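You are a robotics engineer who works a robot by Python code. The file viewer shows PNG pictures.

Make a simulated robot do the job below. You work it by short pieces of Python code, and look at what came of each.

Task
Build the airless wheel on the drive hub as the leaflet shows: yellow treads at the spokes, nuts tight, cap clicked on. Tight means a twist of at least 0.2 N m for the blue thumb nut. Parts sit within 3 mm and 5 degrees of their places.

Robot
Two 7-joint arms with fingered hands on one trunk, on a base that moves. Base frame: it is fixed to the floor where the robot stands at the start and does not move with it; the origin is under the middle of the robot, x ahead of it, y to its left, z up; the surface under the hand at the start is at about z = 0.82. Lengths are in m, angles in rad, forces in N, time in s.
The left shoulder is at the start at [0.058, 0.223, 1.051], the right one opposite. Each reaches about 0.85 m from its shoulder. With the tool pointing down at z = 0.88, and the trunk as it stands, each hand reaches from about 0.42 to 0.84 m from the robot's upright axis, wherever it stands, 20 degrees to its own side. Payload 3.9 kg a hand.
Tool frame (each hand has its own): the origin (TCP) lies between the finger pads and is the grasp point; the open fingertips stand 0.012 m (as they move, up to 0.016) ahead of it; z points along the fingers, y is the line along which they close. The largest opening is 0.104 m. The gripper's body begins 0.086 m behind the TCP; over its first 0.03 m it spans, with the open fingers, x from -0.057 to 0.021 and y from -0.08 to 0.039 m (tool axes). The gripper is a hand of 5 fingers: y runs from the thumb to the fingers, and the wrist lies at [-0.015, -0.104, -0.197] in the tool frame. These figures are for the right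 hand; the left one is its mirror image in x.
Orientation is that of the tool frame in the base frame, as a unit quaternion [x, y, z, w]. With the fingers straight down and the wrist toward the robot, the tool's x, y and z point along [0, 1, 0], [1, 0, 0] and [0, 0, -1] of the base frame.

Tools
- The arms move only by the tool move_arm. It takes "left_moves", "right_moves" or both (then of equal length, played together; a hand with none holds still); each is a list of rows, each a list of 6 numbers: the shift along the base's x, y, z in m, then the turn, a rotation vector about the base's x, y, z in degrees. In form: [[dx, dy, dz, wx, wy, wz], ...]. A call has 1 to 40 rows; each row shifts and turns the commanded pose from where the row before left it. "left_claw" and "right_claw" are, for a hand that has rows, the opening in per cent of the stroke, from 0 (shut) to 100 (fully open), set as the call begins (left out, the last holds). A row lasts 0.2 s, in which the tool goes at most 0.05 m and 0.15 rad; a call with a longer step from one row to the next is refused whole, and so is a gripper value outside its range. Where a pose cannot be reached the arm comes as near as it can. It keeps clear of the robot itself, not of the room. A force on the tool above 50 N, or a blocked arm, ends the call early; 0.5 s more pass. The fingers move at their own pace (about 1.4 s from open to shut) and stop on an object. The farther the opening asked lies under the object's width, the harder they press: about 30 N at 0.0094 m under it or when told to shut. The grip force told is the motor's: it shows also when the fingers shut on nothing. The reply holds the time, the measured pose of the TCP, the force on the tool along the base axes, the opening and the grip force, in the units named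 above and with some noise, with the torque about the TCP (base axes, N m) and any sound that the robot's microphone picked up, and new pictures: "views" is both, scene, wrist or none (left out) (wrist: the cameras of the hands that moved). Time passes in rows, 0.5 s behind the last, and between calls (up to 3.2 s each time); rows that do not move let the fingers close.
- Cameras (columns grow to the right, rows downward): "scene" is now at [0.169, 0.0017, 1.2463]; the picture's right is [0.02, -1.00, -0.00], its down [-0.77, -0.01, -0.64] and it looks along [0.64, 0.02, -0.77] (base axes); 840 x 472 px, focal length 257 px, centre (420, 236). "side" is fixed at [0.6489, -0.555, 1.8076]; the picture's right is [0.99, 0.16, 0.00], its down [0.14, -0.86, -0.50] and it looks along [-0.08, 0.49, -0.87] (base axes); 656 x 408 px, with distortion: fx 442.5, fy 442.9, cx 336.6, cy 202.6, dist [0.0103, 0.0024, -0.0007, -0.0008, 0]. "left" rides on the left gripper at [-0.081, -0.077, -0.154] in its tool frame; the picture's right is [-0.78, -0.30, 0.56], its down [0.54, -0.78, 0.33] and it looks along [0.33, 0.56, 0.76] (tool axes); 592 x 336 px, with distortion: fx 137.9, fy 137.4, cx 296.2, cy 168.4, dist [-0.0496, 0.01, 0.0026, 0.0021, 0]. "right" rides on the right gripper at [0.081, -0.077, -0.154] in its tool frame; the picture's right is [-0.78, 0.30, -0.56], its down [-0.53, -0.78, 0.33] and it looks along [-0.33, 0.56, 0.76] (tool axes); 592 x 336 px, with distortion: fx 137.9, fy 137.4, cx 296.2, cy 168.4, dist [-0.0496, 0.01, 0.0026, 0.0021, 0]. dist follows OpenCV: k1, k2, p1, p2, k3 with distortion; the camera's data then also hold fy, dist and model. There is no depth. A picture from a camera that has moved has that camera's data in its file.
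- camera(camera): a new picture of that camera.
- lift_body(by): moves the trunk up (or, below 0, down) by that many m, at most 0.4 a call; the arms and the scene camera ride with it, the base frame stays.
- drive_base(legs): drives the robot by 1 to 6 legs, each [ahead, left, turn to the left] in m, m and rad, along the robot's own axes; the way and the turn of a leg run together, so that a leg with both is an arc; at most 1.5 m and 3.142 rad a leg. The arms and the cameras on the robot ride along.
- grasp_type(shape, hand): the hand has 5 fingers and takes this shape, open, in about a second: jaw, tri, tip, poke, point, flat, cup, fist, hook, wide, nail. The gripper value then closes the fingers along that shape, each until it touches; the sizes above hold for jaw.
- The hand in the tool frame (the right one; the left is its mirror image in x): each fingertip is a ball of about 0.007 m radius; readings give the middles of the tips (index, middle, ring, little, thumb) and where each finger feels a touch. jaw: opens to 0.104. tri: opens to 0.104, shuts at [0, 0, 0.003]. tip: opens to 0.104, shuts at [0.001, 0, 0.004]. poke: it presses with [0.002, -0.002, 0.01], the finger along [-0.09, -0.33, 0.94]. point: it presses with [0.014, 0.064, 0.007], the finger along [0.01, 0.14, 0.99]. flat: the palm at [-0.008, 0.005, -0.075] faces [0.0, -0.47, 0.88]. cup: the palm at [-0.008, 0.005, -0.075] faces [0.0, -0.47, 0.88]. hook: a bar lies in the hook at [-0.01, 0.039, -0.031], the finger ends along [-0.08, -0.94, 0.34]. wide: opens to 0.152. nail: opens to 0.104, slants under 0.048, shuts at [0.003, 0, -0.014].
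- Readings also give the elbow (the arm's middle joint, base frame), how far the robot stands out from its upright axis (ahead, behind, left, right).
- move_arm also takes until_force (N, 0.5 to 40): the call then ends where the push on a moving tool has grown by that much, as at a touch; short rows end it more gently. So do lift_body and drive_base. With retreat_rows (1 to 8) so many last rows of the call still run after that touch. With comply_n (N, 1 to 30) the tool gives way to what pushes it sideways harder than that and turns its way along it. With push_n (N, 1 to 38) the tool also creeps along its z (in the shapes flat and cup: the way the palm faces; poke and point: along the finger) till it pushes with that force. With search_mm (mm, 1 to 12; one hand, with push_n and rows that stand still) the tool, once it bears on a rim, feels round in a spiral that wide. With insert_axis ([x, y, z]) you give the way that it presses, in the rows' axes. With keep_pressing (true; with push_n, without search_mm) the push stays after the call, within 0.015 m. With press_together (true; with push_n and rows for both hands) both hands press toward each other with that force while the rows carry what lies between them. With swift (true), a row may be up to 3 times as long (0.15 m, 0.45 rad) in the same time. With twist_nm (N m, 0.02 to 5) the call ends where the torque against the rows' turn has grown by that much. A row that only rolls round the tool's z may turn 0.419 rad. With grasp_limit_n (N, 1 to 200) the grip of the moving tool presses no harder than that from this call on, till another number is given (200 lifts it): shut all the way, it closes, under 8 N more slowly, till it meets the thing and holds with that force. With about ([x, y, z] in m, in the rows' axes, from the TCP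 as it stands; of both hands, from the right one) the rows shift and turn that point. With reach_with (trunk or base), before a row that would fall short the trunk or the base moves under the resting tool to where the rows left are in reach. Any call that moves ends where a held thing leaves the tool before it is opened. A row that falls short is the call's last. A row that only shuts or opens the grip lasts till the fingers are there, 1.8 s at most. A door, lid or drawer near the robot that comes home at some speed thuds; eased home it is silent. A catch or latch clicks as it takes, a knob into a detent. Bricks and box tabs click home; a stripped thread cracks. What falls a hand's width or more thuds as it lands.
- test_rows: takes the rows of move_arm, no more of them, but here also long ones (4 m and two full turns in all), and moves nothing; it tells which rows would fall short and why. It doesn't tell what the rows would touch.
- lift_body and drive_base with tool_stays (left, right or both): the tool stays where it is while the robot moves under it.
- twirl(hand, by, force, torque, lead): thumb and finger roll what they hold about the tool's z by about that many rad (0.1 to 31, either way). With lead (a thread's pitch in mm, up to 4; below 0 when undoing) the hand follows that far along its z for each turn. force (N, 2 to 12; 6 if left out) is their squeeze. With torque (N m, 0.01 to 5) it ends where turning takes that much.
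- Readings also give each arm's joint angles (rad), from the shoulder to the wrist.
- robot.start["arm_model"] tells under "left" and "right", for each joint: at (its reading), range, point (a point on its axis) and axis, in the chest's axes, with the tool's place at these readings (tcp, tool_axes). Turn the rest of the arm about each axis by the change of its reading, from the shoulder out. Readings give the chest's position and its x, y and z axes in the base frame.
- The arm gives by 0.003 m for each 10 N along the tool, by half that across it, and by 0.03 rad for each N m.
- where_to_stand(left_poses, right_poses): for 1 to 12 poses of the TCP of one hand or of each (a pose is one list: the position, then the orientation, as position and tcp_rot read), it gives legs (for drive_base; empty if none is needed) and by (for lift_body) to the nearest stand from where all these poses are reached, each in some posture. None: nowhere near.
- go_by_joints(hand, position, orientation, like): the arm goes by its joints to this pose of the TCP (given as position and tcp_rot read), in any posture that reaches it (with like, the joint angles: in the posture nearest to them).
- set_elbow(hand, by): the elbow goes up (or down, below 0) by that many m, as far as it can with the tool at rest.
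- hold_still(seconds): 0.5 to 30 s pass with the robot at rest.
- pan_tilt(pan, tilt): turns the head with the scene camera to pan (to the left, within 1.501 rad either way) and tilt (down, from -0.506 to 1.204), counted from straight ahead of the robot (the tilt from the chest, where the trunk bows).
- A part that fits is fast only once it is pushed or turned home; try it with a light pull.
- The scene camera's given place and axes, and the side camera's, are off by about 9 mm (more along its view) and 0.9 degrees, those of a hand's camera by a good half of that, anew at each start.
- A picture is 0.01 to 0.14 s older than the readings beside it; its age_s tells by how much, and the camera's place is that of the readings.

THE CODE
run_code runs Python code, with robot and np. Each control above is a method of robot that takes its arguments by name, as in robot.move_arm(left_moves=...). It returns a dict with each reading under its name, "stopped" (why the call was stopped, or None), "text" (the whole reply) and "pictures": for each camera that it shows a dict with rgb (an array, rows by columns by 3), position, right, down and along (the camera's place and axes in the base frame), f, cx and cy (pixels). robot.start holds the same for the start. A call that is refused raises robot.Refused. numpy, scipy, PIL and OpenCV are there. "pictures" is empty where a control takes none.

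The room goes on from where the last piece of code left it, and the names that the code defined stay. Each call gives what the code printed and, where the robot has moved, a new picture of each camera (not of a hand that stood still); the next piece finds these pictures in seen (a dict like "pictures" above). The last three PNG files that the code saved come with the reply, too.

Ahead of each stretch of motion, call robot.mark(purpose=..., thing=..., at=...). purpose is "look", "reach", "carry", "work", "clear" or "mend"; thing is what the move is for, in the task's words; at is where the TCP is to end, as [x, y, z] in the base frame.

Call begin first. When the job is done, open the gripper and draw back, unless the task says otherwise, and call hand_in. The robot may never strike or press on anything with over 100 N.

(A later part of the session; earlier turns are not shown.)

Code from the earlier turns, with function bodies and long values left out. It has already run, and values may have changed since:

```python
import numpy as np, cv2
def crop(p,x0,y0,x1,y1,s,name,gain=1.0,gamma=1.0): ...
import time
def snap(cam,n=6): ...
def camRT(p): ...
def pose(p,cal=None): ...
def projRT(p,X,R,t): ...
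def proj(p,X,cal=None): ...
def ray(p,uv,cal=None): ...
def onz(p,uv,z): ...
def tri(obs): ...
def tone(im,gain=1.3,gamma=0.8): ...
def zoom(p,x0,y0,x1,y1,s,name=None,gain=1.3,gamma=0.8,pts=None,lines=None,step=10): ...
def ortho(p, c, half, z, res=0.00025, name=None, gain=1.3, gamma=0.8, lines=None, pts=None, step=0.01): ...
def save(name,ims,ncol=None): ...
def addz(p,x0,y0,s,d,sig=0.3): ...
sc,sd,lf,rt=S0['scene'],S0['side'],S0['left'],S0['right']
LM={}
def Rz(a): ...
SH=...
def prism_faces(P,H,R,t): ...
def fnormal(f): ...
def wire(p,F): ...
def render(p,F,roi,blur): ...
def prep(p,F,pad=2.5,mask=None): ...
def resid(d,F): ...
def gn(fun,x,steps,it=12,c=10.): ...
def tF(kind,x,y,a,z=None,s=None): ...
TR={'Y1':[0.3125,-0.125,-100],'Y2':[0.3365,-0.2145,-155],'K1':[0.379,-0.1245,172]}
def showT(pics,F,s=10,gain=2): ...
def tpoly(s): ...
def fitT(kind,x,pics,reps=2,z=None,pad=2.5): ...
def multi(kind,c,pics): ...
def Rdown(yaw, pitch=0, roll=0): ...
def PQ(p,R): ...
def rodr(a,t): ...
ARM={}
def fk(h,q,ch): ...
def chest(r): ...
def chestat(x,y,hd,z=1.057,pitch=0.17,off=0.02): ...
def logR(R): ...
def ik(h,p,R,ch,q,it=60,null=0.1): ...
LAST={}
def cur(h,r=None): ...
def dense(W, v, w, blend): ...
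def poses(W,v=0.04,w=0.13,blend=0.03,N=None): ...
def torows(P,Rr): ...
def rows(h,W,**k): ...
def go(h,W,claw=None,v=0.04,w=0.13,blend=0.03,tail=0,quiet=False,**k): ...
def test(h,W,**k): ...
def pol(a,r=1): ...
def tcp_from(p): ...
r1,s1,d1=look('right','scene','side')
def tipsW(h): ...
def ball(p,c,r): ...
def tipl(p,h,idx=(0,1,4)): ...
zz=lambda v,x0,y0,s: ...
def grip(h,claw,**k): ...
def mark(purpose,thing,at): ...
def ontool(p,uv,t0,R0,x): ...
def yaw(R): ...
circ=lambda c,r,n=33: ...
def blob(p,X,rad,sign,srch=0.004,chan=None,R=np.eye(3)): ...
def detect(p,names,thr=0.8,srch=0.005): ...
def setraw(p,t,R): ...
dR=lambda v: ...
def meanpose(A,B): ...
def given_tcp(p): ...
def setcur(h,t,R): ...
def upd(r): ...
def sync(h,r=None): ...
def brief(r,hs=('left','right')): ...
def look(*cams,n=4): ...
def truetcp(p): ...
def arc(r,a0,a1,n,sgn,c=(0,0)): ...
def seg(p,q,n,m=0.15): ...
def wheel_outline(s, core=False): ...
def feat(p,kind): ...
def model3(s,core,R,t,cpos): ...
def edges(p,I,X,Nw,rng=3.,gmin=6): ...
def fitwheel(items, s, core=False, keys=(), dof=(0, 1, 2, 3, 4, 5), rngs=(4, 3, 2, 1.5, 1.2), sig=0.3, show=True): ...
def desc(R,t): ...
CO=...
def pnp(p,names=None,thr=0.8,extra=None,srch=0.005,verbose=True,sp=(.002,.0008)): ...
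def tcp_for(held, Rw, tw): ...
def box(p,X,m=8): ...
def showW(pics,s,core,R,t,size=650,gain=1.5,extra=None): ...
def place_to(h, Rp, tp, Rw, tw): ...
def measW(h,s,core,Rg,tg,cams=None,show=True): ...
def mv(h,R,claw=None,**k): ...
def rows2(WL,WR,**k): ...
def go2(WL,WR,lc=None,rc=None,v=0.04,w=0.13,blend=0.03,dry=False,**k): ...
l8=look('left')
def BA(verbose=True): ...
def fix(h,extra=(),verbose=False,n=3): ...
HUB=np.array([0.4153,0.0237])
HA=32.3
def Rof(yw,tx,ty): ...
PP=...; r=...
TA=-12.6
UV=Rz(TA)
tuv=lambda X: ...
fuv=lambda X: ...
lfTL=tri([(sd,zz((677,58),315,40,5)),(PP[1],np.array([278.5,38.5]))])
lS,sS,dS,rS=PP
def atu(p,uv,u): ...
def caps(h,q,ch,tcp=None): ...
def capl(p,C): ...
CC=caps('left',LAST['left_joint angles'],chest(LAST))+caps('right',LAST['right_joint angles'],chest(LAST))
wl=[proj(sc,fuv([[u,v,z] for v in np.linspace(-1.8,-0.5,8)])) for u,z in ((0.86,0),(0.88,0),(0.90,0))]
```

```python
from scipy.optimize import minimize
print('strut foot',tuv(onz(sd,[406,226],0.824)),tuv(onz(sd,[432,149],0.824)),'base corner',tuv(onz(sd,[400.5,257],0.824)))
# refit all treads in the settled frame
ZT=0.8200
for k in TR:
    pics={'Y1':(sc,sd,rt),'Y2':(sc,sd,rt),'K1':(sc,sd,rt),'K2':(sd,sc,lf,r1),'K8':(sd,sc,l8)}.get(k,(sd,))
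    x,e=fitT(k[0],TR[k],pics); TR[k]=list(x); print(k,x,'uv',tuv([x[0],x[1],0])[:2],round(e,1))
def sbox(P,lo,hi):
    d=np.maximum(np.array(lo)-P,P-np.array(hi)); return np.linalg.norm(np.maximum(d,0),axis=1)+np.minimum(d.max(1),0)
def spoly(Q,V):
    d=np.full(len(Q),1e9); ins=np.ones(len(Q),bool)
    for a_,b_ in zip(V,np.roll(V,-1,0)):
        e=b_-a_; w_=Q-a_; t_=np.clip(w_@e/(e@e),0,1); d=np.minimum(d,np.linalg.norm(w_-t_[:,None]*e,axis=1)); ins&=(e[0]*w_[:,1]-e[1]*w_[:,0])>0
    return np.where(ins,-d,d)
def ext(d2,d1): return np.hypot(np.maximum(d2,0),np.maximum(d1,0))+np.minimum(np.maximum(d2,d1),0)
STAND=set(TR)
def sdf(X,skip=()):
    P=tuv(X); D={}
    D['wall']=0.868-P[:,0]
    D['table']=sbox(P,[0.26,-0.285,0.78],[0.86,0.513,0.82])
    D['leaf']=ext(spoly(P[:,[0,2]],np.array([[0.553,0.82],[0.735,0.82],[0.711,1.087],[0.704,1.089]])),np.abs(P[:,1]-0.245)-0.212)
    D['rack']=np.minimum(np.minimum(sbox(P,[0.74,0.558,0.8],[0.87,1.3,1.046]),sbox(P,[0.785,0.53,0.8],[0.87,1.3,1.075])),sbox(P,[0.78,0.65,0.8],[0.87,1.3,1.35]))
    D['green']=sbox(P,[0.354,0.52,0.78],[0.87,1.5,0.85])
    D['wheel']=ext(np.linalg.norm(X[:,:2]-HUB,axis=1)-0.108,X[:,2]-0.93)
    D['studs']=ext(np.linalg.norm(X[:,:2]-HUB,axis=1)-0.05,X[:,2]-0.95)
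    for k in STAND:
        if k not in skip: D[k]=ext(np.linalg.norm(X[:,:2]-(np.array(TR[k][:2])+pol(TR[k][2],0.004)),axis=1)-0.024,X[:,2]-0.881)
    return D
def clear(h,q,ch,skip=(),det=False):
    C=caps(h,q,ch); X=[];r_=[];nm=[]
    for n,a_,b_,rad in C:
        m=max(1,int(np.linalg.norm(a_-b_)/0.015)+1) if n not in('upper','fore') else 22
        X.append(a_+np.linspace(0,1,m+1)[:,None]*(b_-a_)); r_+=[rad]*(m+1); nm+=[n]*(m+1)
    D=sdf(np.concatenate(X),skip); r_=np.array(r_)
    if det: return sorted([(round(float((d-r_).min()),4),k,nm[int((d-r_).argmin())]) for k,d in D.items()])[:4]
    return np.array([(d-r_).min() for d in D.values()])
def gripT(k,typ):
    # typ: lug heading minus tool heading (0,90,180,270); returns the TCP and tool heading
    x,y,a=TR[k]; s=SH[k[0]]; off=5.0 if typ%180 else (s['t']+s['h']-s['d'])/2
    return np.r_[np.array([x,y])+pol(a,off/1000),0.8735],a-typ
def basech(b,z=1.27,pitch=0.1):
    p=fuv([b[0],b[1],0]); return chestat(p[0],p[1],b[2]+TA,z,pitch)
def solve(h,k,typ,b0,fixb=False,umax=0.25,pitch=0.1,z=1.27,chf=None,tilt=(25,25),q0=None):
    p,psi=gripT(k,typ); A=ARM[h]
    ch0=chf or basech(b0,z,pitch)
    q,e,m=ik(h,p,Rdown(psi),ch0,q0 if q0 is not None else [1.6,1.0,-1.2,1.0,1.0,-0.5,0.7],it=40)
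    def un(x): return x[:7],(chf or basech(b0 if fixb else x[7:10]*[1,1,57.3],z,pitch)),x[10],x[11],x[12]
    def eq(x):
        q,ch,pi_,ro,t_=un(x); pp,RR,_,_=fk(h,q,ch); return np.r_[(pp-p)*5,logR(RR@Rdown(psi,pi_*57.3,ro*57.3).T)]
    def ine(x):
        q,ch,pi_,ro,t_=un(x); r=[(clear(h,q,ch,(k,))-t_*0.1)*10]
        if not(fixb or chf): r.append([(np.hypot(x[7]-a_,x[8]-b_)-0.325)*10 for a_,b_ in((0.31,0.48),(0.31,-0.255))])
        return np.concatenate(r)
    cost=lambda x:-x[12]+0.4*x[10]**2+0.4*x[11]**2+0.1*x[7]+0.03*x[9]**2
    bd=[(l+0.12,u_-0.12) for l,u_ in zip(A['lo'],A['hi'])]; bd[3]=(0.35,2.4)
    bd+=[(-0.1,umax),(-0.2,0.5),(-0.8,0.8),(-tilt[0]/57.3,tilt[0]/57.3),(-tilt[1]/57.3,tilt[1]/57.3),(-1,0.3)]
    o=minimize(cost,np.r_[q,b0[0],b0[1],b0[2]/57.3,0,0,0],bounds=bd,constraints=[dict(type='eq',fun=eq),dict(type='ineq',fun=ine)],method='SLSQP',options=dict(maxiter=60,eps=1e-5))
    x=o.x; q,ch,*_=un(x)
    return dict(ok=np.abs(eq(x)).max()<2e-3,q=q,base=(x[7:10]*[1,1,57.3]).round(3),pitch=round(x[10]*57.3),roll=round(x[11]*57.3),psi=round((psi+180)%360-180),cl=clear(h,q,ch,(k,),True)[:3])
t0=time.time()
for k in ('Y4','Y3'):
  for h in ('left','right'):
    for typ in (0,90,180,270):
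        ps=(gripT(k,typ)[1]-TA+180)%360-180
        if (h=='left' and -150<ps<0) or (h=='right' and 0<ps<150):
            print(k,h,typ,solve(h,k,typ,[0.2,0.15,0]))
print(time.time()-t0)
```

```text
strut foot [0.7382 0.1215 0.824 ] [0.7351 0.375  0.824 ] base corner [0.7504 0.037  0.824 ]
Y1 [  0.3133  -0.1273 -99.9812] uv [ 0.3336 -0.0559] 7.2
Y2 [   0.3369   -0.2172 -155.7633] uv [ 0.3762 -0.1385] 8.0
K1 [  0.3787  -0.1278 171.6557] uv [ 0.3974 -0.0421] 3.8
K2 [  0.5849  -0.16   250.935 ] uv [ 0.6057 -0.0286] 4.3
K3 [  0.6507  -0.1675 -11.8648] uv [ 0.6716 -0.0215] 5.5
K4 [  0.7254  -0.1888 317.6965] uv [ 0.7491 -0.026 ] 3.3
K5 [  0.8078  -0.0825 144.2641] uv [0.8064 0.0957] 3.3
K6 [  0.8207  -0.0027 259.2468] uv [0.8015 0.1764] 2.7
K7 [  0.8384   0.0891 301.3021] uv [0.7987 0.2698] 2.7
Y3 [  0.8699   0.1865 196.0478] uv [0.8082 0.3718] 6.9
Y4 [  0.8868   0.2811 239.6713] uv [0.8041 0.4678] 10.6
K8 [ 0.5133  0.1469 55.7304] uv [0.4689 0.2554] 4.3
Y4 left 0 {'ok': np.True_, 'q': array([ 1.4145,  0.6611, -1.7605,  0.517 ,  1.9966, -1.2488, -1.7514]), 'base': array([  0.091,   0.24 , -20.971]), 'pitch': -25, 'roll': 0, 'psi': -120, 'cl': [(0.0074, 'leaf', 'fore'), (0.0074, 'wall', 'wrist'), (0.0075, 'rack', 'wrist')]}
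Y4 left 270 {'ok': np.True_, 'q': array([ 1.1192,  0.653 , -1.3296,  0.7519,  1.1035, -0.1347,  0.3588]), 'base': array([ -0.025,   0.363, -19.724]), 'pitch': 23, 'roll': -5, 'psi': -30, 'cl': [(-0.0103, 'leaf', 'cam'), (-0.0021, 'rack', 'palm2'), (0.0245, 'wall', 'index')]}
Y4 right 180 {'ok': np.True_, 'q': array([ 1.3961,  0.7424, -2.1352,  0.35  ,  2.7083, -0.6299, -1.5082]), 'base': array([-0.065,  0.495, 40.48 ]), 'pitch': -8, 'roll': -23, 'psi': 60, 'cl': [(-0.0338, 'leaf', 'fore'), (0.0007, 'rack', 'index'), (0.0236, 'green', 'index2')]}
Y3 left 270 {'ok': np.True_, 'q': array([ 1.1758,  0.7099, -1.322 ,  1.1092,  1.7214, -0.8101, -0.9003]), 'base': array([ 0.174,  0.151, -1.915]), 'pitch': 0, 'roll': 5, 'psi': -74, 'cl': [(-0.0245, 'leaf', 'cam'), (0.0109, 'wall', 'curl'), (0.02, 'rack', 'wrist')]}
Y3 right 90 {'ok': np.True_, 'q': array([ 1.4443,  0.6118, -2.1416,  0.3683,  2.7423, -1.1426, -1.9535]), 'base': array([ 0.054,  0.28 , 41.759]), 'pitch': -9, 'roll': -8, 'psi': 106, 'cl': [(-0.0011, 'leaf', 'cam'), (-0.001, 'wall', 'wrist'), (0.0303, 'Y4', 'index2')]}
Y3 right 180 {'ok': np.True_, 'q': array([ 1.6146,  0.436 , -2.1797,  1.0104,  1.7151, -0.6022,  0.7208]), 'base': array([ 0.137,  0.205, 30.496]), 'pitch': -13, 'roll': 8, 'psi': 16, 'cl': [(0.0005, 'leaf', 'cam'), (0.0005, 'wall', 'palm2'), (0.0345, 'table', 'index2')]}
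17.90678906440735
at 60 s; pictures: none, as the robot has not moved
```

```python
mark('reach','yellow tread',[0.313,-0.132,0.874])
r=upd(robot.lift_body(by=0.21,tool_stays='right')); brief(r)
for k in ('trunk travel left (down, up)','stands out','chest position','chest axes','robot x, y, heading','head pan, tilt'): print(k,r[k])
sA,dA,lA,rA=look('scene','side','left','right')
zoom(dA,0,0,340,408,3.5,'a.png',gain=2,step=20)
zoom(rA,0,100,300,336,4,'b.png',gain=3,step=20)
zoom(lA,300,0,592,336,4,'c.png',gain=3,step=20)
```

```text
t 63.9 stopped: None
  left [0.4604 0.2399 1.2058] (raw-) [ 0.2  0.5 -0.7] yaw -69.9 z [-0.005  0.013 -1.   ] F [0.0, 0.3, -0.4] M [-0.01, 0.0, 0.03] w 0.0605 g 0.0 
    q [1.246, 0.805, -0.586, 1.613, 1.669, -1.759, -0.463] elb [0.237, 0.4506, 1.2023]
  right [ 0.4175 -0.1985  0.9771] (raw-) [-0.5 -1.5  0.9] yaw 9.6 z [ 0.002  0.002 -1.   ] F [-0.7, 1.0, 0.2] M [-0.02, -0.02, 0.0] w 0.0557 g 0.1 
    q [1.607, 1.033, -1.948, 2.211, 0.721, -1.021, 1.312] elb [0.1977, -0.4948, 1.2657]
trunk travel left (down, up) [-0.383, 0.009]
stands out [0.527, 0.309, 0.531, 0.565]
chest position [-0.0285, 0.0003, 1.2657]
chest axes [[1.0, 0.0, -0.0021], [0.0, 1.0, -0.0001], [0.0021, 0.0001, 1.0]]
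robot x, y, heading [-0.0009, 0.0026, 0.001]
head pan, tilt [0.021, 0.712]
at 64 s; pictures: scene, left, side, a.png, b.png, c.png
```

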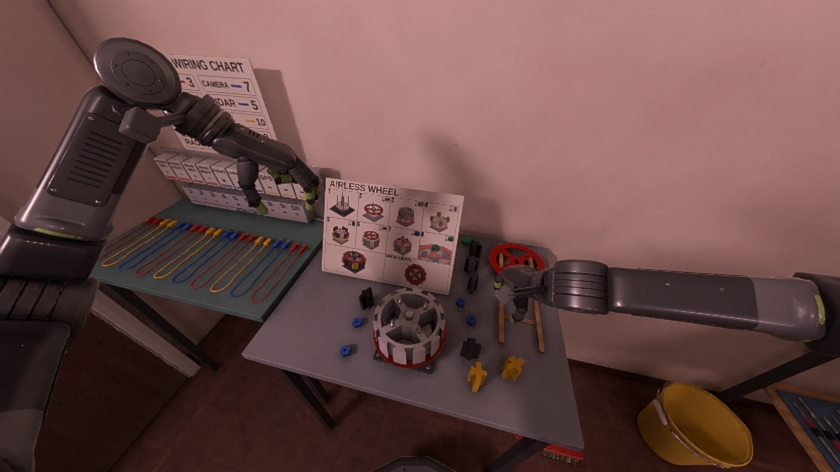

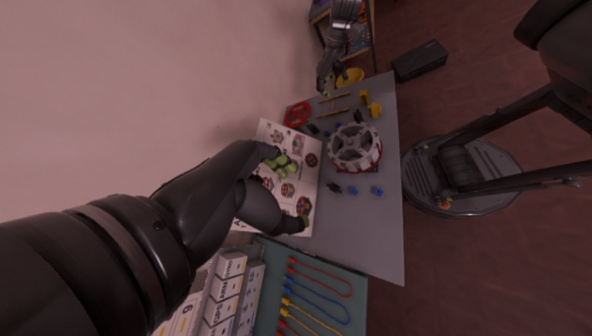

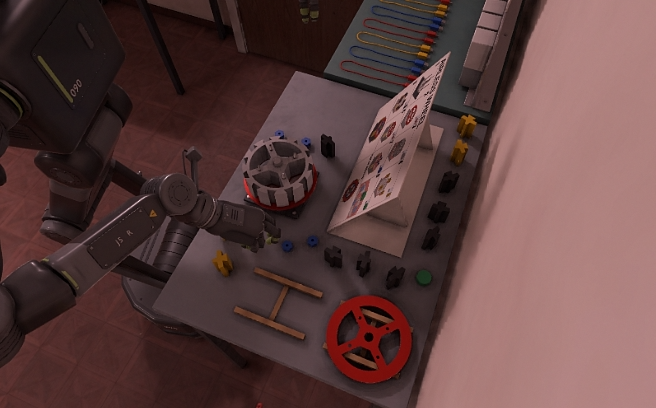

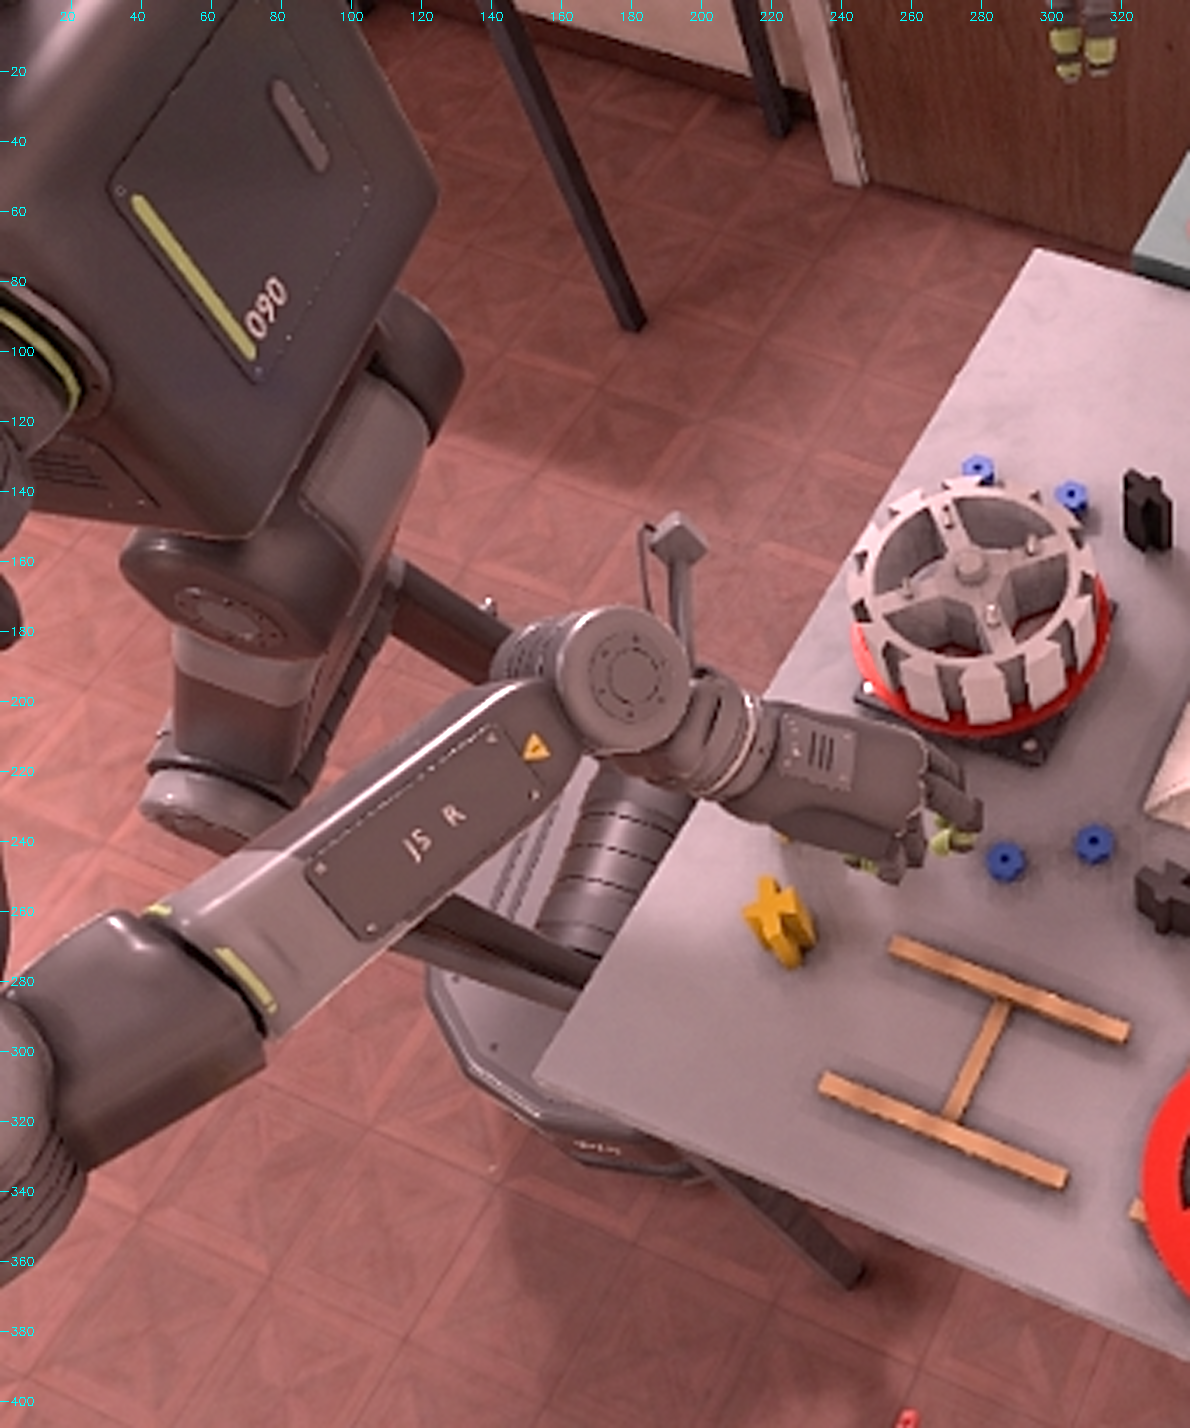

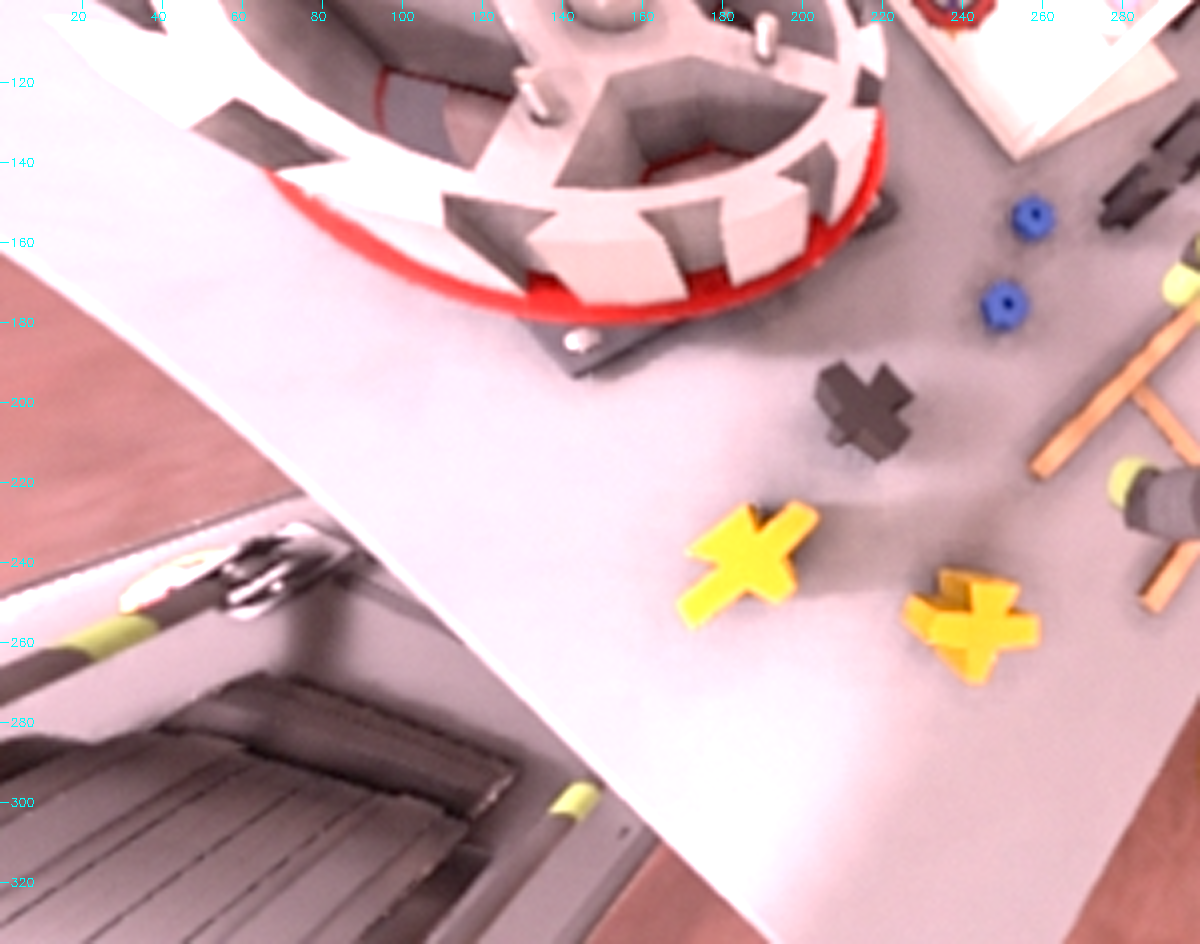

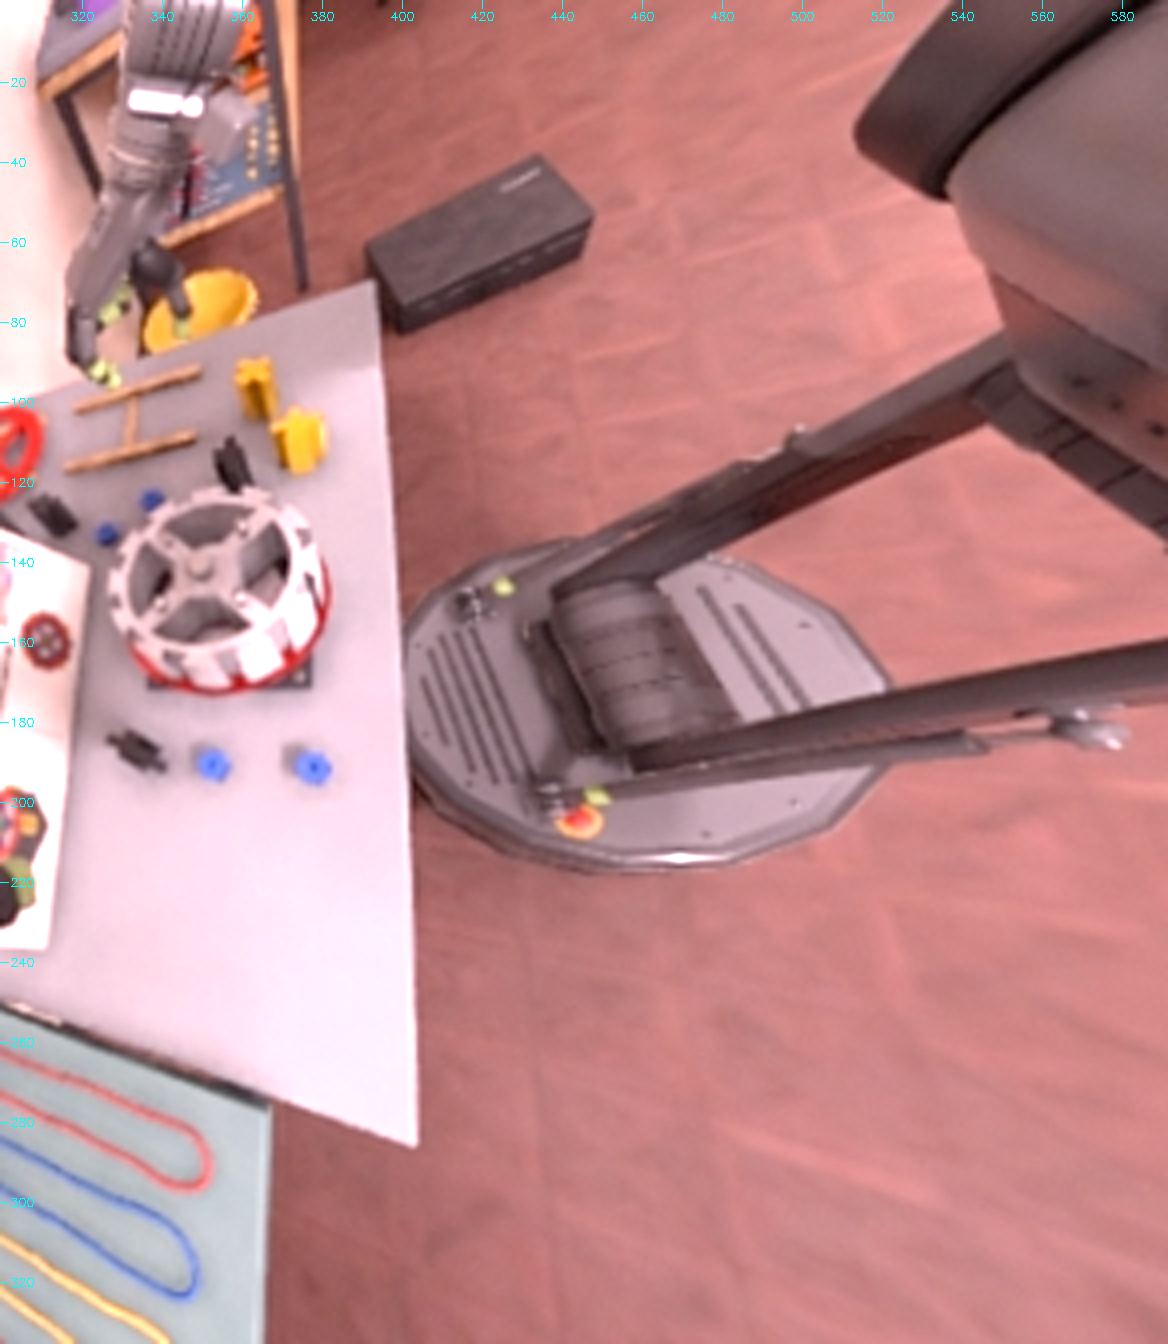

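```python
def aty(p,uv,y):
    t,d=ray(p,np.array(uv,float)); return t+d*(y-t[1])/d[1]
for y in (-0.10,-0.12,-0.14):
    print(y,'hip',aty(dA,(64,176),y),'hip low',aty(dA,(88,188),y),'hip front',aty(dA,(102,166),y),'knee',aty(dA,(62,232),y),'thigh front',aty(dA,(84,225),y))
print('chest corner',aty(dA,(72,153),-0.15),aty(dA,(125,55),0.15),'hip far',aty(dA,(132,106),0.11))
print('left cam hip',aty(lA,(514,33),-0.12),aty(lA,(535,48),-0.1))
def atv(p,uv,v):
    t,d=ray(p,np.array(uv,float)); t=tuv(t);d=tuv(d); return t+d*(v-t[1])/d[1]
print('strut',atv(sd,(398.5,199),0.1215),atv(sd,(428.3,114),0.375))
b_=np.array([onz(dA,np.array(u_,float),0.27) for u_ in ((122,280),(133,302),(160,321),(185,325))]); print(b_,np.linalg.norm(b_[:,:2],axis=1))
b_=np.array([onz(lA,np.array(u_,float),0.27) for u_ in ((402,170),(430,137),(470,216),(522,175),(510,205))]); print(b_,np.linalg.norm(b_[:,:2],axis=1))
```

```text
-0.1 hip [-0.0594 -0.1     0.9423] hip low [-0.0234 -0.1     0.8984] hip front [ 0.0664 -0.1     1.0128] knee [-0.2709 -0.1     0.5759] thigh front [-0.1571 -0.1     0.6592]
-0.12 hip [-0.0285 -0.12    0.9802] hip low [ 0.0059 -0.12    0.9383] hip front [ 0.0918 -0.12    1.0476] knee [-0.2308 -0.12    0.6298] thigh front [-0.122  -0.12    0.7095]
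-0.14 hip [ 0.0024 -0.14    1.0181] hip low [ 0.0352 -0.14    0.9781] hip front [ 0.1172 -0.14    1.0825] knee [-0.1907 -0.14    0.6837] thigh front [-0.0869 -0.14    0.7598]
chest corner [ 0.0871 -0.15    1.1327] [0.0524 0.15   1.0945] hip far [0.0308 0.11   0.965 ]
left cam hip [ 0.0173 -0.12    0.9483] [-0.025  -0.1     0.8945]
strut [0.7038 0.1215 0.9362] [0.6998 0.375  0.9532]
[[-0.1982 -0.1338  0.27  ]
 [-0.1282 -0.2051  0.27  ]
 [-0.011  -0.2545  0.27  ]
 [ 0.0786 -0.2544  0.27  ]] [0.2392 0.2419 0.2547 0.2663]
[[ 0.2193 -0.0504  0.27  ]
 [ 0.0123 -0.2368  0.27  ]
 [ 0.0058  0.2554  0.27  ]
 [-0.2236  0.0783  0.27  ]
 [-0.1364  0.2115  0.27  ]] [0.2251 0.2371 0.2554 0.2369 0.2517]
at 64 s; pictures: none, as the robot has not moved
```

```python
def sdf(X,skip=(),near=False):
    P=tuv(X); D={}; Q=P[:,[0,2]]
    D['wall']=0.868-P[:,0]
    D['table']=sbox(P,[0.26,-0.285,0.78],[0.86,0.513,0.825])
    D['leaf']=ext(spoly(Q,np.array([[0.553,0.822],[0.561,0.822],[0.711,1.085],[0.704,1.089]])),np.abs(P[:,1]-0.245)-0.212)
    tr_=spoly(Q,np.array([[0.58,0.82],[0.74,0.82],[0.68,1.035]]))
    D['strut']=np.minimum(ext(tr_,np.abs(P[:,1]-0.1215)-0.005),ext(tr_,np.abs(P[:,1]-0.373)-0.005))
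    D['rack']=np.minimum(np.minimum(sbox(P,[0.74,0.558,0.8],[0.87,1.3,1.046]),sbox(P,[0.785,0.53,0.8],[0.87,1.3,1.075])),sbox(P,[0.78,0.65,0.8],[0.87,1.3,1.35]))
    D['green']=sbox(P,[0.354,0.52,0.78],[0.87,1.5,0.85])
    D['wheel']=np.minimum(ext(np.linalg.norm(X[:,:2]-HUB,axis=1)-0.108,X[:,2]-0.93),ext(np.linalg.norm(X[:,:2]-HUB,axis=1)-0.05,X[:,2]-0.95))
    T_=[ext(np.linalg.norm(X[:,:2]-(np.array(TR[k][:2])+pol(TR[k][2],0.004)),axis=1)-0.024,X[:,2]-0.881) for k in STAND if k not in skip]
    D['treads']=np.min(T_,0) if T_ else np.full(len(X),1.)
    return D
NS=dict(upper=12,elbow=3,fore=30,wrist=3,flange=6,palm1=8,palm2=8,cam=1,stalk=6,index=4,index2=4,thumb=5,thumb2=4,curl=3,held=6)
def cpts(C):
    X=np.concatenate([a_+np.linspace(0,1,NS[n])[:,None]*(b_-a_) for n,a_,b_,_ in C]); r_=np.concatenate([[c_[3]]*NS[c_[0]] for c_ in C]); st=np.cumsum([0]+[NS[c_[0]] for c_ in C])[:-1]
    return X,r_,st
def clear(h,q,ch,skip=(),det=False,C=None):
    C=C or caps(h,q,ch); X,r_,st=cpts(C); D=sdf(X,skip); M=np.array([np.minimum.reduceat(d-r_,st) for d in D.values()])
    if det:
        o=np.argsort(M.ravel())[:5]; K=list(D); return [(round(float(M.ravel()[i])*1000),K[i//len(C)],C[i%len(C)][0]) for i in o]
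    return M.ravel()
def basech(b,z=1.2657):
    p=fuv([b[0],b[1],0]); return chestat(p[0],p[1],b[2]+TA,z,0.0,-0.0276)
def bodycl(b):
    # clearance of base, hip and thigh; b=(u,v,heading deg)
    Rb=Rz(b[2]+TA); o=fuv([b[0],b[1],0]); ys=np.linspace(-0.12,0.12,7)
    hip=np.array([[-0.0285+0.075*np.cos(a),y,0.98-0.075*np.sin(a)] for y in ys for a in (0,.4,.8,1.2,1.57)])@Rb.T+o
    th=np.array([[-0.04+(z-0.82)*0.57,y,z] for y in ys[[0,-1]] for z in (0.78,0.82,0.88)])@Rb.T+o
    D=sdf(np.r_[hip,th]); return np.r_[[D[k].min() for k in('table','wheel','treads')],[np.hypot(b[0]-a_,b[1]-c_)-0.262-0.022 for a_,c_ in((0.31,0.48),(0.31,-0.258),(0.40,0.555))]]
def solve(h,k,typ,b0,fixb=False,tilt=(30,30),dy=0,q0=None,tw=0.3,skip=(),cap=0.3,x0=None):
    p,psi=gripT(k,typ); A=ARM[h]; ch0=basech(b0); skip=(k,)+tuple(skip)
    q,e,m=ik(h,p,Rdown(psi),ch0,q0 if q0 is not None else [1.6,1.0,-1.6,1.0,1.0,-0.5,0.],it=30)
    B=lambda x:b0 if fixb else x[7:10]*[1,1,57.3]
    RR_=lambda x:Rdown(psi+x[13]*57.3,x[10]*57.3,x[11]*57.3)
    def eq(x):
        pp,RR,_,_=fk(h,x[:7],basech(B(x))); return np.r_[(pp-p)*5,logR(RR@RR_(x).T)]
    def call(x): return clear(h,x[:7],basech(B(x)),skip)
    x=np.r_[q,b0[0],b0[1],b0[2]/57.3,0,0,0,0] if x0 is None else np.array(x0)
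    bd=[(l+0.15,u_-0.15) for l,u_ in zip(A['lo'],A['hi'])]; bd[3]=(0.45,2.35)
    bd+=[(-0.1,0.3),(-0.2,0.5),(-0.9,0.9),(-tilt[0]/57.3,tilt[0]/57.3),(-tilt[1]/57.3,tilt[1]/57.3),(-1,cap),(-dy/57.3,dy/57.3)]
    cost=lambda x:-x[12]+tw*(x[10]**2+x[11]**2+3*x[13]**2)+0.02*x[9]**2
    ine=lambda x:np.r_[((call(x)-x[12]*0.1)*10)[act],[] if fixb else (bodycl(B(x))-0.03)*10]
    act=call(x)<0.12
    o=minimize(cost,x,bounds=bd,constraints=[dict(type='eq',fun=eq),dict(type='ineq',fun=ine)],method='SLSQP',options=dict(maxiter=50,eps=1e-5,ftol=1e-4))
    x=o.x; cl=clear(h,x[:7],basech(B(x)),skip,True)
    return dict(ok=bool(np.abs(eq(x)).max()<3e-3),x=x,q=x[:7].round(2),base=np.array(B(x)).round(3),pitch=round(x[10]*57.3),roll=round(x[11]*57.3),psi=round((psi+x[13]*57.3+180)%360-180),cl=cl[:4],score=-o.fun,R=RR_(x),p=p)
def shw(s): return {k:v for k,v in s.items() if k not in('x','R','p','score')}
import os; print(os.cpu_count())
t0=time.time(); RES={}
for k,h,typ in (('Y4','left',0),('Y4','left',270),('Y4','right',180),('Y3','left',270),('Y3','right',90),('Y3','right',180),('Y3','left',0),('Y3','left',180)):
    S_=[solve(h,k,typ,b0,q0=q0,dy=8) for b0,q0 in (([0.2,0.15,0],None),([0.15,0.2,25 if h=='right' else -25],[1.6,0.7,-1.8,0.9,2.,-1,-1.]))]
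    S_.sort(key=lambda s:-s['score']+(0 if s['ok'] else 9)); RES[k,h,typ]=S_[0]; print(k,h,typ,shw(S_[0]))
print(time.time()-t0)
```

```text
2
Y4 left 0 {'ok': True, 'q': array([ 1.46,  0.94, -1.96,  1.28,  1.81, -1.01, -1.58]), 'base': array([  0.241,   0.174, -13.508]), 'pitch': -29, 'roll': 5, 'psi': -128, 'cl': [(19, 'treads', 'curl'), (19, 'treads', 'index'), (19, 'rack', 'wrist'), (20, 'wall', 'wrist')]}
Y4 left 270 {'ok': True, 'q': array([ 1.21,  0.85, -1.53,  0.89,  1.73, -0.79, -0.38]), 'base': array([ 0.225,  0.045, -0.78 ]), 'pitch': -10, 'roll': -1, 'psi': -32, 'cl': [(3, 'leaf', 'fore'), (3, 'leaf', 'cam'), (3, 'leaf', 'wrist'), (3, 'wall', 'index')]}
Y4 right 180 {'ok': True, 'q': array([ 1.53,  0.4 , -2.42,  0.68,  2.15, -0.8 , -0.21]), 'base': array([ 0.158,  0.205, 51.57 ]), 'pitch': -25, 'roll': -10, 'psi': 56, 'cl': [(-2, 'rack', 'index'), (0, 'rack', 'index2'), (0, 'rack', 'palm1'), (10, 'leaf', 'fore')]}
Y3 left 270 {'ok': True, 'q': array([ 1.16,  0.56, -1.4 ,  0.83,  1.98, -1.05, -1.04]), 'base': array([ 0.233,  0.176, -1.915]), 'pitch': -2, 'roll': -9, 'psi': -78, 'cl': [(-3, 'rack', 'wrist'), (-3, 'wall', 'palm2'), (-3, 'leaf', 'cam'), (0, 'leaf', 'fore')]}
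Y3 right 90 {'ok': True, 'q': array([ 1.65,  0.93, -2.42,  1.25,  2.71, -0.44, -1.83]), 'base': array([ 0.158,  0.205, 51.57 ]), 'pitch': -7, 'roll': -20, 'psi': 108, 'cl': [(23, 'leaf', 'cam'), (23, 'leaf', 'fore'), (23, 'wall', 'wrist'), (32, 'table', 'index2')]}
Y3 right 180 {'ok': True, 'q': array([ 1.35,  0.72, -2.26,  0.45,  2.71, -0.49, -0.64]), 'base': array([-0.003,  0.5  , 32.094]), 'pitch': 1, 'roll': 0, 'psi': 16, 'cl': [(-32, 'leaf', 'wrist'), (-32, 'leaf', 'fore'), (-23, 'leaf', 'cam'), (-22, 'leaf', 'flange')]}
Y3 left 0 {'ok': True, 'q': array([ 1.68,  0.66, -2.42,  1.26,  2.34, -0.83, -2.27]), 'base': array([  0.239,   0.17 , -11.504]), 'pitch': -25, 'roll': 12, 'psi': -158, 'cl': [(23, 'leaf', 'fore'), (23, 'table', 'index2'), (23, 'strut', 'index'), (23, 'wall', 'wrist')]}
Y3 left 180 {'ok': True, 'q': array([ 1.2 ,  0.53, -1.39,  0.52,  0.95, -0.85,  0.81]), 'base': array([ 0.106, -0.006, -5.817]), 'pitch': -3, 'roll': 2, 'psi': 16, 'cl': [(-31, 'leaf', 'wrist'), (-31, 'leaf', 'fore'), (-24, 'leaf', 'flange'), (6, 'wall', 'index')]}
40.35155129432678
at 64 s; pictures: none, as the robot has not moved
```

```python
def gripT(k,typ):
    x,y,a=TR[k]; s=SH[k[0]]; off=5.0 if typ%180 else (s['t']+s['h']-s['d'])/2
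    return np.r_[np.array([x,y])+pol(a,off/1000),0.8735],a-typ
def scan(k,h,psis,tilt=(15,40)):
    prev=None
    for ps in psis:
        typ=TR[k][2]-ps+1e-6
        S_=[solve(h,k,typ,[0.2,0.15,0] if h=='left' else [0.17,0.1,35],q0=[1.6,0.8,-2.,1.2,2.,-0.8,-1.5],tilt=tilt,tw=0.15)]
        if prev is not None: S_.append(solve(h,k,typ,prev['base'],q0=prev['x'][:7],tilt=tilt,tw=0.15))
        S_.sort(key=lambda s:-s['score']+(0 if s['ok'] else 9)); prev=S_[0]; print(k,h,'typ',round(typ)%360,shw(prev))
t0=time.time()
scan('Y4','left',(-71,-90,-105,-120,-135,-150,-169))
scan('Y3','left',(-100,-115,-130,-145,-164))
scan('Y3','right',(65,85,106,125,147))
print(time.time()-t0)
```

```text
Y4 left typ 311 {'ok': True, 'q': array([ 1.05,  0.51, -1.23,  0.67,  2.08, -0.48, -1.51]), 'base': array([ 0.091,  0.252, -4.238]), 'pitch': 15, 'roll': 23, 'psi': -71, 'cl': [(8, 'leaf', 'cam'), (8, 'rack', 'flange'), (14, 'rack', 'palm2'), (20, 'leaf', 'stalk')]}
Y4 left typ 330 {'ok': True, 'q': array([ 1.27,  0.56, -1.62,  0.58,  2.05, -0.93, -1.72]), 'base': array([0.188, 0.091, 2.577]), 'pitch': -13, 'roll': 19, 'psi': -90, 'cl': [(6, 'leaf', 'fore'), (6, 'treads', 'index'), (6, 'rack', 'wrist'), (7, 'leaf', 'cam')]}
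Y4 left typ 345 {'ok': True, 'q': array([ 1.31,  0.66, -1.74,  0.55,  2.16, -1.25, -1.83]), 'base': array([ 0.228,  0.089, -3.987]), 'pitch': -15, 'roll': 3, 'psi': -105, 'cl': [(-30, 'rack', 'wrist'), (-9, 'rack', 'fore'), (-9, 'rack', 'flange'), (8, 'treads', 'index')]}
Y4 left typ 0 {'ok': True, 'q': array([ 1.19,  1.2 , -2.03,  0.45,  2.57, -1.4 , -2.2 ]), 'base': array([  0.171,   0.066, -35.366]), 'pitch': -15, 'roll': -4, 'psi': -120, 'cl': [(-25, 'rack', 'wrist'), (-25, 'wall', 'wrist'), (-11, 'wall', 'flange'), (-2, 'rack', 'flange')]}
Y4 left typ 15 {'ok': True, 'q': array([ 1.34,  0.6 , -1.84,  0.62,  2.13, -1.39, -2.09]), 'base': array([ 0.235,  0.158, -6.995]), 'pitch': -15, 'roll': -2, 'psi': -135, 'cl': [(-19, 'wall', 'wrist'), (-19, 'rack', 'wrist'), (-12, 'wall', 'flange'), (0, 'rack', 'cam')]}
Y4 left typ 30 {'ok': True, 'q': array([ 1.34,  0.66, -1.83,  0.62,  2.11, -1.43, -2.38]), 'base': array([  0.22 ,   0.152, -10.433]), 'pitch': -15, 'roll': 2, 'psi': -150, 'cl': [(-16, 'wall', 'wrist'), (-16, 'rack', 'wrist'), (-15, 'rack', 'cam'), (-12, 'rack', 'stalk')]}
Y4 left typ 49 {'ok': True, 'q': array([ 1.31,  0.58, -1.79,  0.45,  1.9 , -1.6 , -2.67]), 'base': array([  0.228,   0.114, -10.206]), 'pitch': -15, 'roll': -5, 'psi': -169, 'cl': [(-34, 'wall', 'wrist'), (-34, 'rack', 'cam'), (-27, 'wall', 'flange'), (-22, 'rack', 'stalk')]}
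Y3 left typ 296 {'ok': True, 'q': array([ 1.31,  0.58, -1.79,  0.8 ,  2.35, -1.07, -1.51]), 'base': array([ 0.235,  0.175, -4.911]), 'pitch': -1, 'roll': -2, 'psi': -100, 'cl': [(6, 'wall', 'wrist'), (6, 'wall', 'palm2'), (6, 'rack', 'wrist'), (6, 'leaf', 'cam')]}
Y3 left typ 311 {'ok': True, 'q': array([ 1.36,  0.98, -1.91,  1.09,  2.42, -0.98, -1.82]), 'base': array([  0.229,   0.14 , -16.625]), 'pitch': -3, 'roll': 7, 'psi': -115, 'cl': [(12, 'wall', 'wrist'), (12, 'leaf', 'cam'), (12, 'rack', 'wrist'), (12, 'leaf', 'fore')]}
Y3 left typ 326 {'ok': True, 'q': array([ 1.67,  1.02, -2.42,  1.29,  2.64, -0.76, -2.14]), 'base': array([  0.218,   0.18 , -23.662]), 'pitch': -8, 'roll': 15, 'psi': -130, 'cl': [(21, 'leaf', 'fore'), (21, 'wall', 'wrist'), (22, 'rack', 'wrist'), (27, 'leaf', 'cam')]}
Y3 left typ 341 {'ok': True, 'q': array([ 1.67,  0.84, -2.42,  1.27,  2.56, -0.8 , -2.32]), 'base': array([  0.234,   0.175, -16.71 ]), 'pitch': -15, 'roll': 18, 'psi': -145, 'cl': [(21, 'leaf', 'fore'), (21, 'wall', 'wrist'), (28, 'table', 'index2'), (30, 'wall', 'flange')]}
Y3 left typ 0 {'ok': True, 'q': array([ 1.36,  0.38, -1.92,  0.56,  2.29, -1.37, -2.73]), 'base': array([ 0.228,  0.141, -1.038]), 'pitch': -15, 'roll': 17, 'psi': -164, 'cl': [(0, 'wall', 'wrist'), (0, 'rack', 'cam'), (0, 'leaf', 'fore'), (7, 'wall', 'flange')]}
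Y3 right typ 131 {'ok': True, 'q': array([ 1.46,  0.11, -2.16,  0.78,  1.79, -0.6 , -0.36]), 'base': array([ 0.186,  0.191, 23.656]), 'pitch': -13, 'roll': -17, 'psi': 65, 'cl': [(-19, 'leaf', 'wrist'), (-19, 'leaf', 'cam'), (-19, 'leaf', 'fore'), (-11, 'leaf', 'stalk')]}
Y3 right typ 111 {'ok': True, 'q': array([ 1.39,  1.06, -2.03,  1.2 ,  2.71, -0.45, -1.52]), 'base': array([ 0.158,  0.205, 51.57 ]), 'pitch': 7, 'roll': -7, 'psi': 85, 'cl': [(13, 'wall', 'wrist'), (13, 'leaf', 'cam'), (13, 'leaf', 'fore'), (17, 'wall', 'curl')]}
Y3 right typ 90 {'ok': True, 'q': array([ 1.62,  0.95, -2.37,  1.24,  2.71, -0.43, -1.81]), 'base': array([ 0.158,  0.205, 51.57 ]), 'pitch': -5, 'roll': -20, 'psi': 106, 'cl': [(22, 'leaf', 'cam'), (22, 'wall', 'wrist'), (22, 'leaf', 'fore'), (33, 'table', 'index2')]}
Y3 right typ 71 {'ok': True, 'q': array([ 1.61,  0.7 , -2.41,  1.1 ,  2.71, -0.58, -2.1 ]), 'base': array([ 0.161,  0.203, 44.717]), 'pitch': -15, 'roll': -24, 'psi': 125, 'cl': [(22, 'leaf', 'fore'), (22, 'wall', 'wrist'), (22, 'strut', 'index'), (24, 'strut', 'index2')]}
Y3 right typ 49 {'ok': True, 'q': array([ 1.33,  1.03, -1.97,  1.02,  2.71, -0.83, -2.85]), 'base': array([ 0.131,  0.222, 51.57 ]), 'pitch': -15, 'roll': -40, 'psi': 147, 'cl': [(6, 'wall', 'wrist'), (6, 'leaf', 'fore'), (10, 'strut', 'index'), (12, 'strut', 'index2')]}
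50.32480764389038
at 64 s; pictures: none, as the robot has not moved
```

```python
def handcaps(h,p,R,wax=None):
    sx=1 if h=='right' else -1; T=lambda x,y,z:p+R@np.array([sx*x,y,z]); wr=T(-0.015,-0.104,-0.197)
    return [('wrist',wr,wr,0.048),('flange',wr,T(-0.015,-0.052,-0.128),0.033),('palm1',T(-0.002,-0.05,-0.13),T(0.0,0.017,-0.075),0.02),('palm2',T(-0.03,-0.05,-0.13),T(-0.035,0.012,-0.07),0.02),
       ('cam',T(0.087,-0.086,-0.166),T(0.087,-0.086,-0.166),0.022),('stalk',T(0.087,-0.086,-0.166),T(0.015,-0.08,-0.17),0.01),
       ('index',T(0.006,0.025,-0.075),T(0.004,0.05,-0.035),0.011),('index2',T(0.004,0.05,-0.035),T(0.001,0.032,0.003),0.009),
       ('thumb',T(0.005,-0.035,-0.1),T(0.003,-0.042,-0.045),0.018),('thumb2',T(0.003,-0.042,-0.045),T(0,-0.033,0.003),0.01),
       ('curl',T(-0.01,0.025,-0.035),T(-0.042,0.015,-0.038),0.012)]
print('left leg',tuv(onz(dA,[182,93],0)),tuv(onz(dA,[222,38],0)),'door',tuv(onz(dA,[246,52],0)),tuv(onz(dA,[322,70],0)))
k='Y4'; CAND=[]
for h in ('left','right'):
    for typ in (0,49,90,131,180,229,270,311):
        p,psi=gripT(k,typ); best=[]
        for pi_ in range(-20,21,10):
            for ro in range(-50,51,10):
                C=handcaps(h,p,Rdown(psi,pi_,ro)); best.append((clear(h,None,None,(k,),C=C).min()-1e-4*(abs(pi_)+.5*abs(ro)),pi_,ro))
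        b_=max(best); C=handcaps(h,p,Rdown(psi,*b_[1:])); print(h,typ,'psi',round((psi+180)%360-180),b_[1:],'wrist',tuv(C[0][1]),clear(h,None,None,(k,),True,C)[:3])
```

```text
left leg [-0.6494  0.8837  0.    ] [-0.6586  1.3497  0.    ] door [-0.4729  1.2976  0.    ] [-0.0081  1.3287  0.    ]
left 0 psi -120 (-20, 50) wrist [0.683  0.553  1.0389] [(9, 'rack', 'wrist'), (11, 'rack', 'thumb'), (14, 'rack', 'flange')]
left 49 psi -169 (-20, 10) wrist [0.8229 0.4929 1.0938] [(-26, 'rack', 'cam'), (-19, 'rack', 'stalk'), (-6, 'rack', 'wrist')]
left 90 psi 150 (-20, -40) wrist [0.8076 0.3164 1.0418] [(12, 'wall', 'wrist'), (16, 'treads', 'palm2'), (19, 'treads', 'curl')]
left 131 psi 109 (0, -40) wrist [0.7385 0.3025 1.0148] [(10, 'strut', 'palm2'), (11, 'leaf', 'wrist'), (14, 'strut', 'flange')]
left 180 psi 60 (20, 0) wrist [0.7376 0.3092 1.023 ] [(3, 'wall', 'cam'), (6, 'leaf', 'wrist'), (9, 'treads', 'thumb')]
left 229 psi 11 (10, 40) wrist [0.7284 0.3058 1.0136] [(2, 'leaf', 'wrist'), (3, 'wall', 'index'), (5, 'wall', 'index2')]
left 270 psi -30 (-10, 0) wrist [0.7422 0.4981 1.0856] [(3, 'wall', 'index'), (4, 'leaf', 'wrist'), (5, 'leaf', 'cam')]
left 311 psi -71 (10, 20) wrist [0.6867 0.5512 1.0428] [(5, 'rack', 'flange'), (6, 'rack', 'wrist'), (7, 'leaf', 'cam')]
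right 0 psi -120 (-20, 50) wrist [0.667  0.5663 1.0173] [(13, 'rack', 'thumb'), (18, 'rack', 'flange'), (21, 'rack', 'thumb2')]
right 49 psi -169 (-20, 0) wrist [0.8245 0.4888 1.0942] [(-13, 'wall', 'cam'), (-5, 'wall', 'wrist'), (-3, 'rack', 'wrist')]
right 90 psi 150 (-20, -50) wrist [0.8076 0.3131 1.0389] [(12, 'wall', 'wrist'), (24, 'treads', 'thumb'), (25, 'wall', 'thumb2')]
right 131 psi 109 (-10, -20) wrist [0.793  0.3761 1.0789] [(19, 'leaf', 'cam'), (20, 'strut', 'cam'), (21, 'rack', 'palm2')]
right 180 psi 60 (20, 10) wrist [0.7992 0.2915 1.0178] [(5, 'wall', 'palm2'), (7, 'wall', 'curl'), (8, 'strut', 'cam')]
right 229 psi 11 (0, 30) wrist [0.7511 0.3195 1.0366] [(3, 'wall', 'index'), (4, 'leaf', 'cam'), (5, 'wall', 'index2')]
right 270 psi -30 (20, -10) wrist [0.6513 0.5318 1.0227] [(6, 'rack', 'cam'), (18, 'wall', 'index'), (18, 'rack', 'stalk')]
right 311 psi -71 (20, 40) wrist [0.6087 0.5162 0.9707] [(9, 'leaf', 'flange'), (16, 'leaf', 'wrist'), (22, 'green', 'thumb2')]
at 64 s; pictures: none, as the robot has not moved
```

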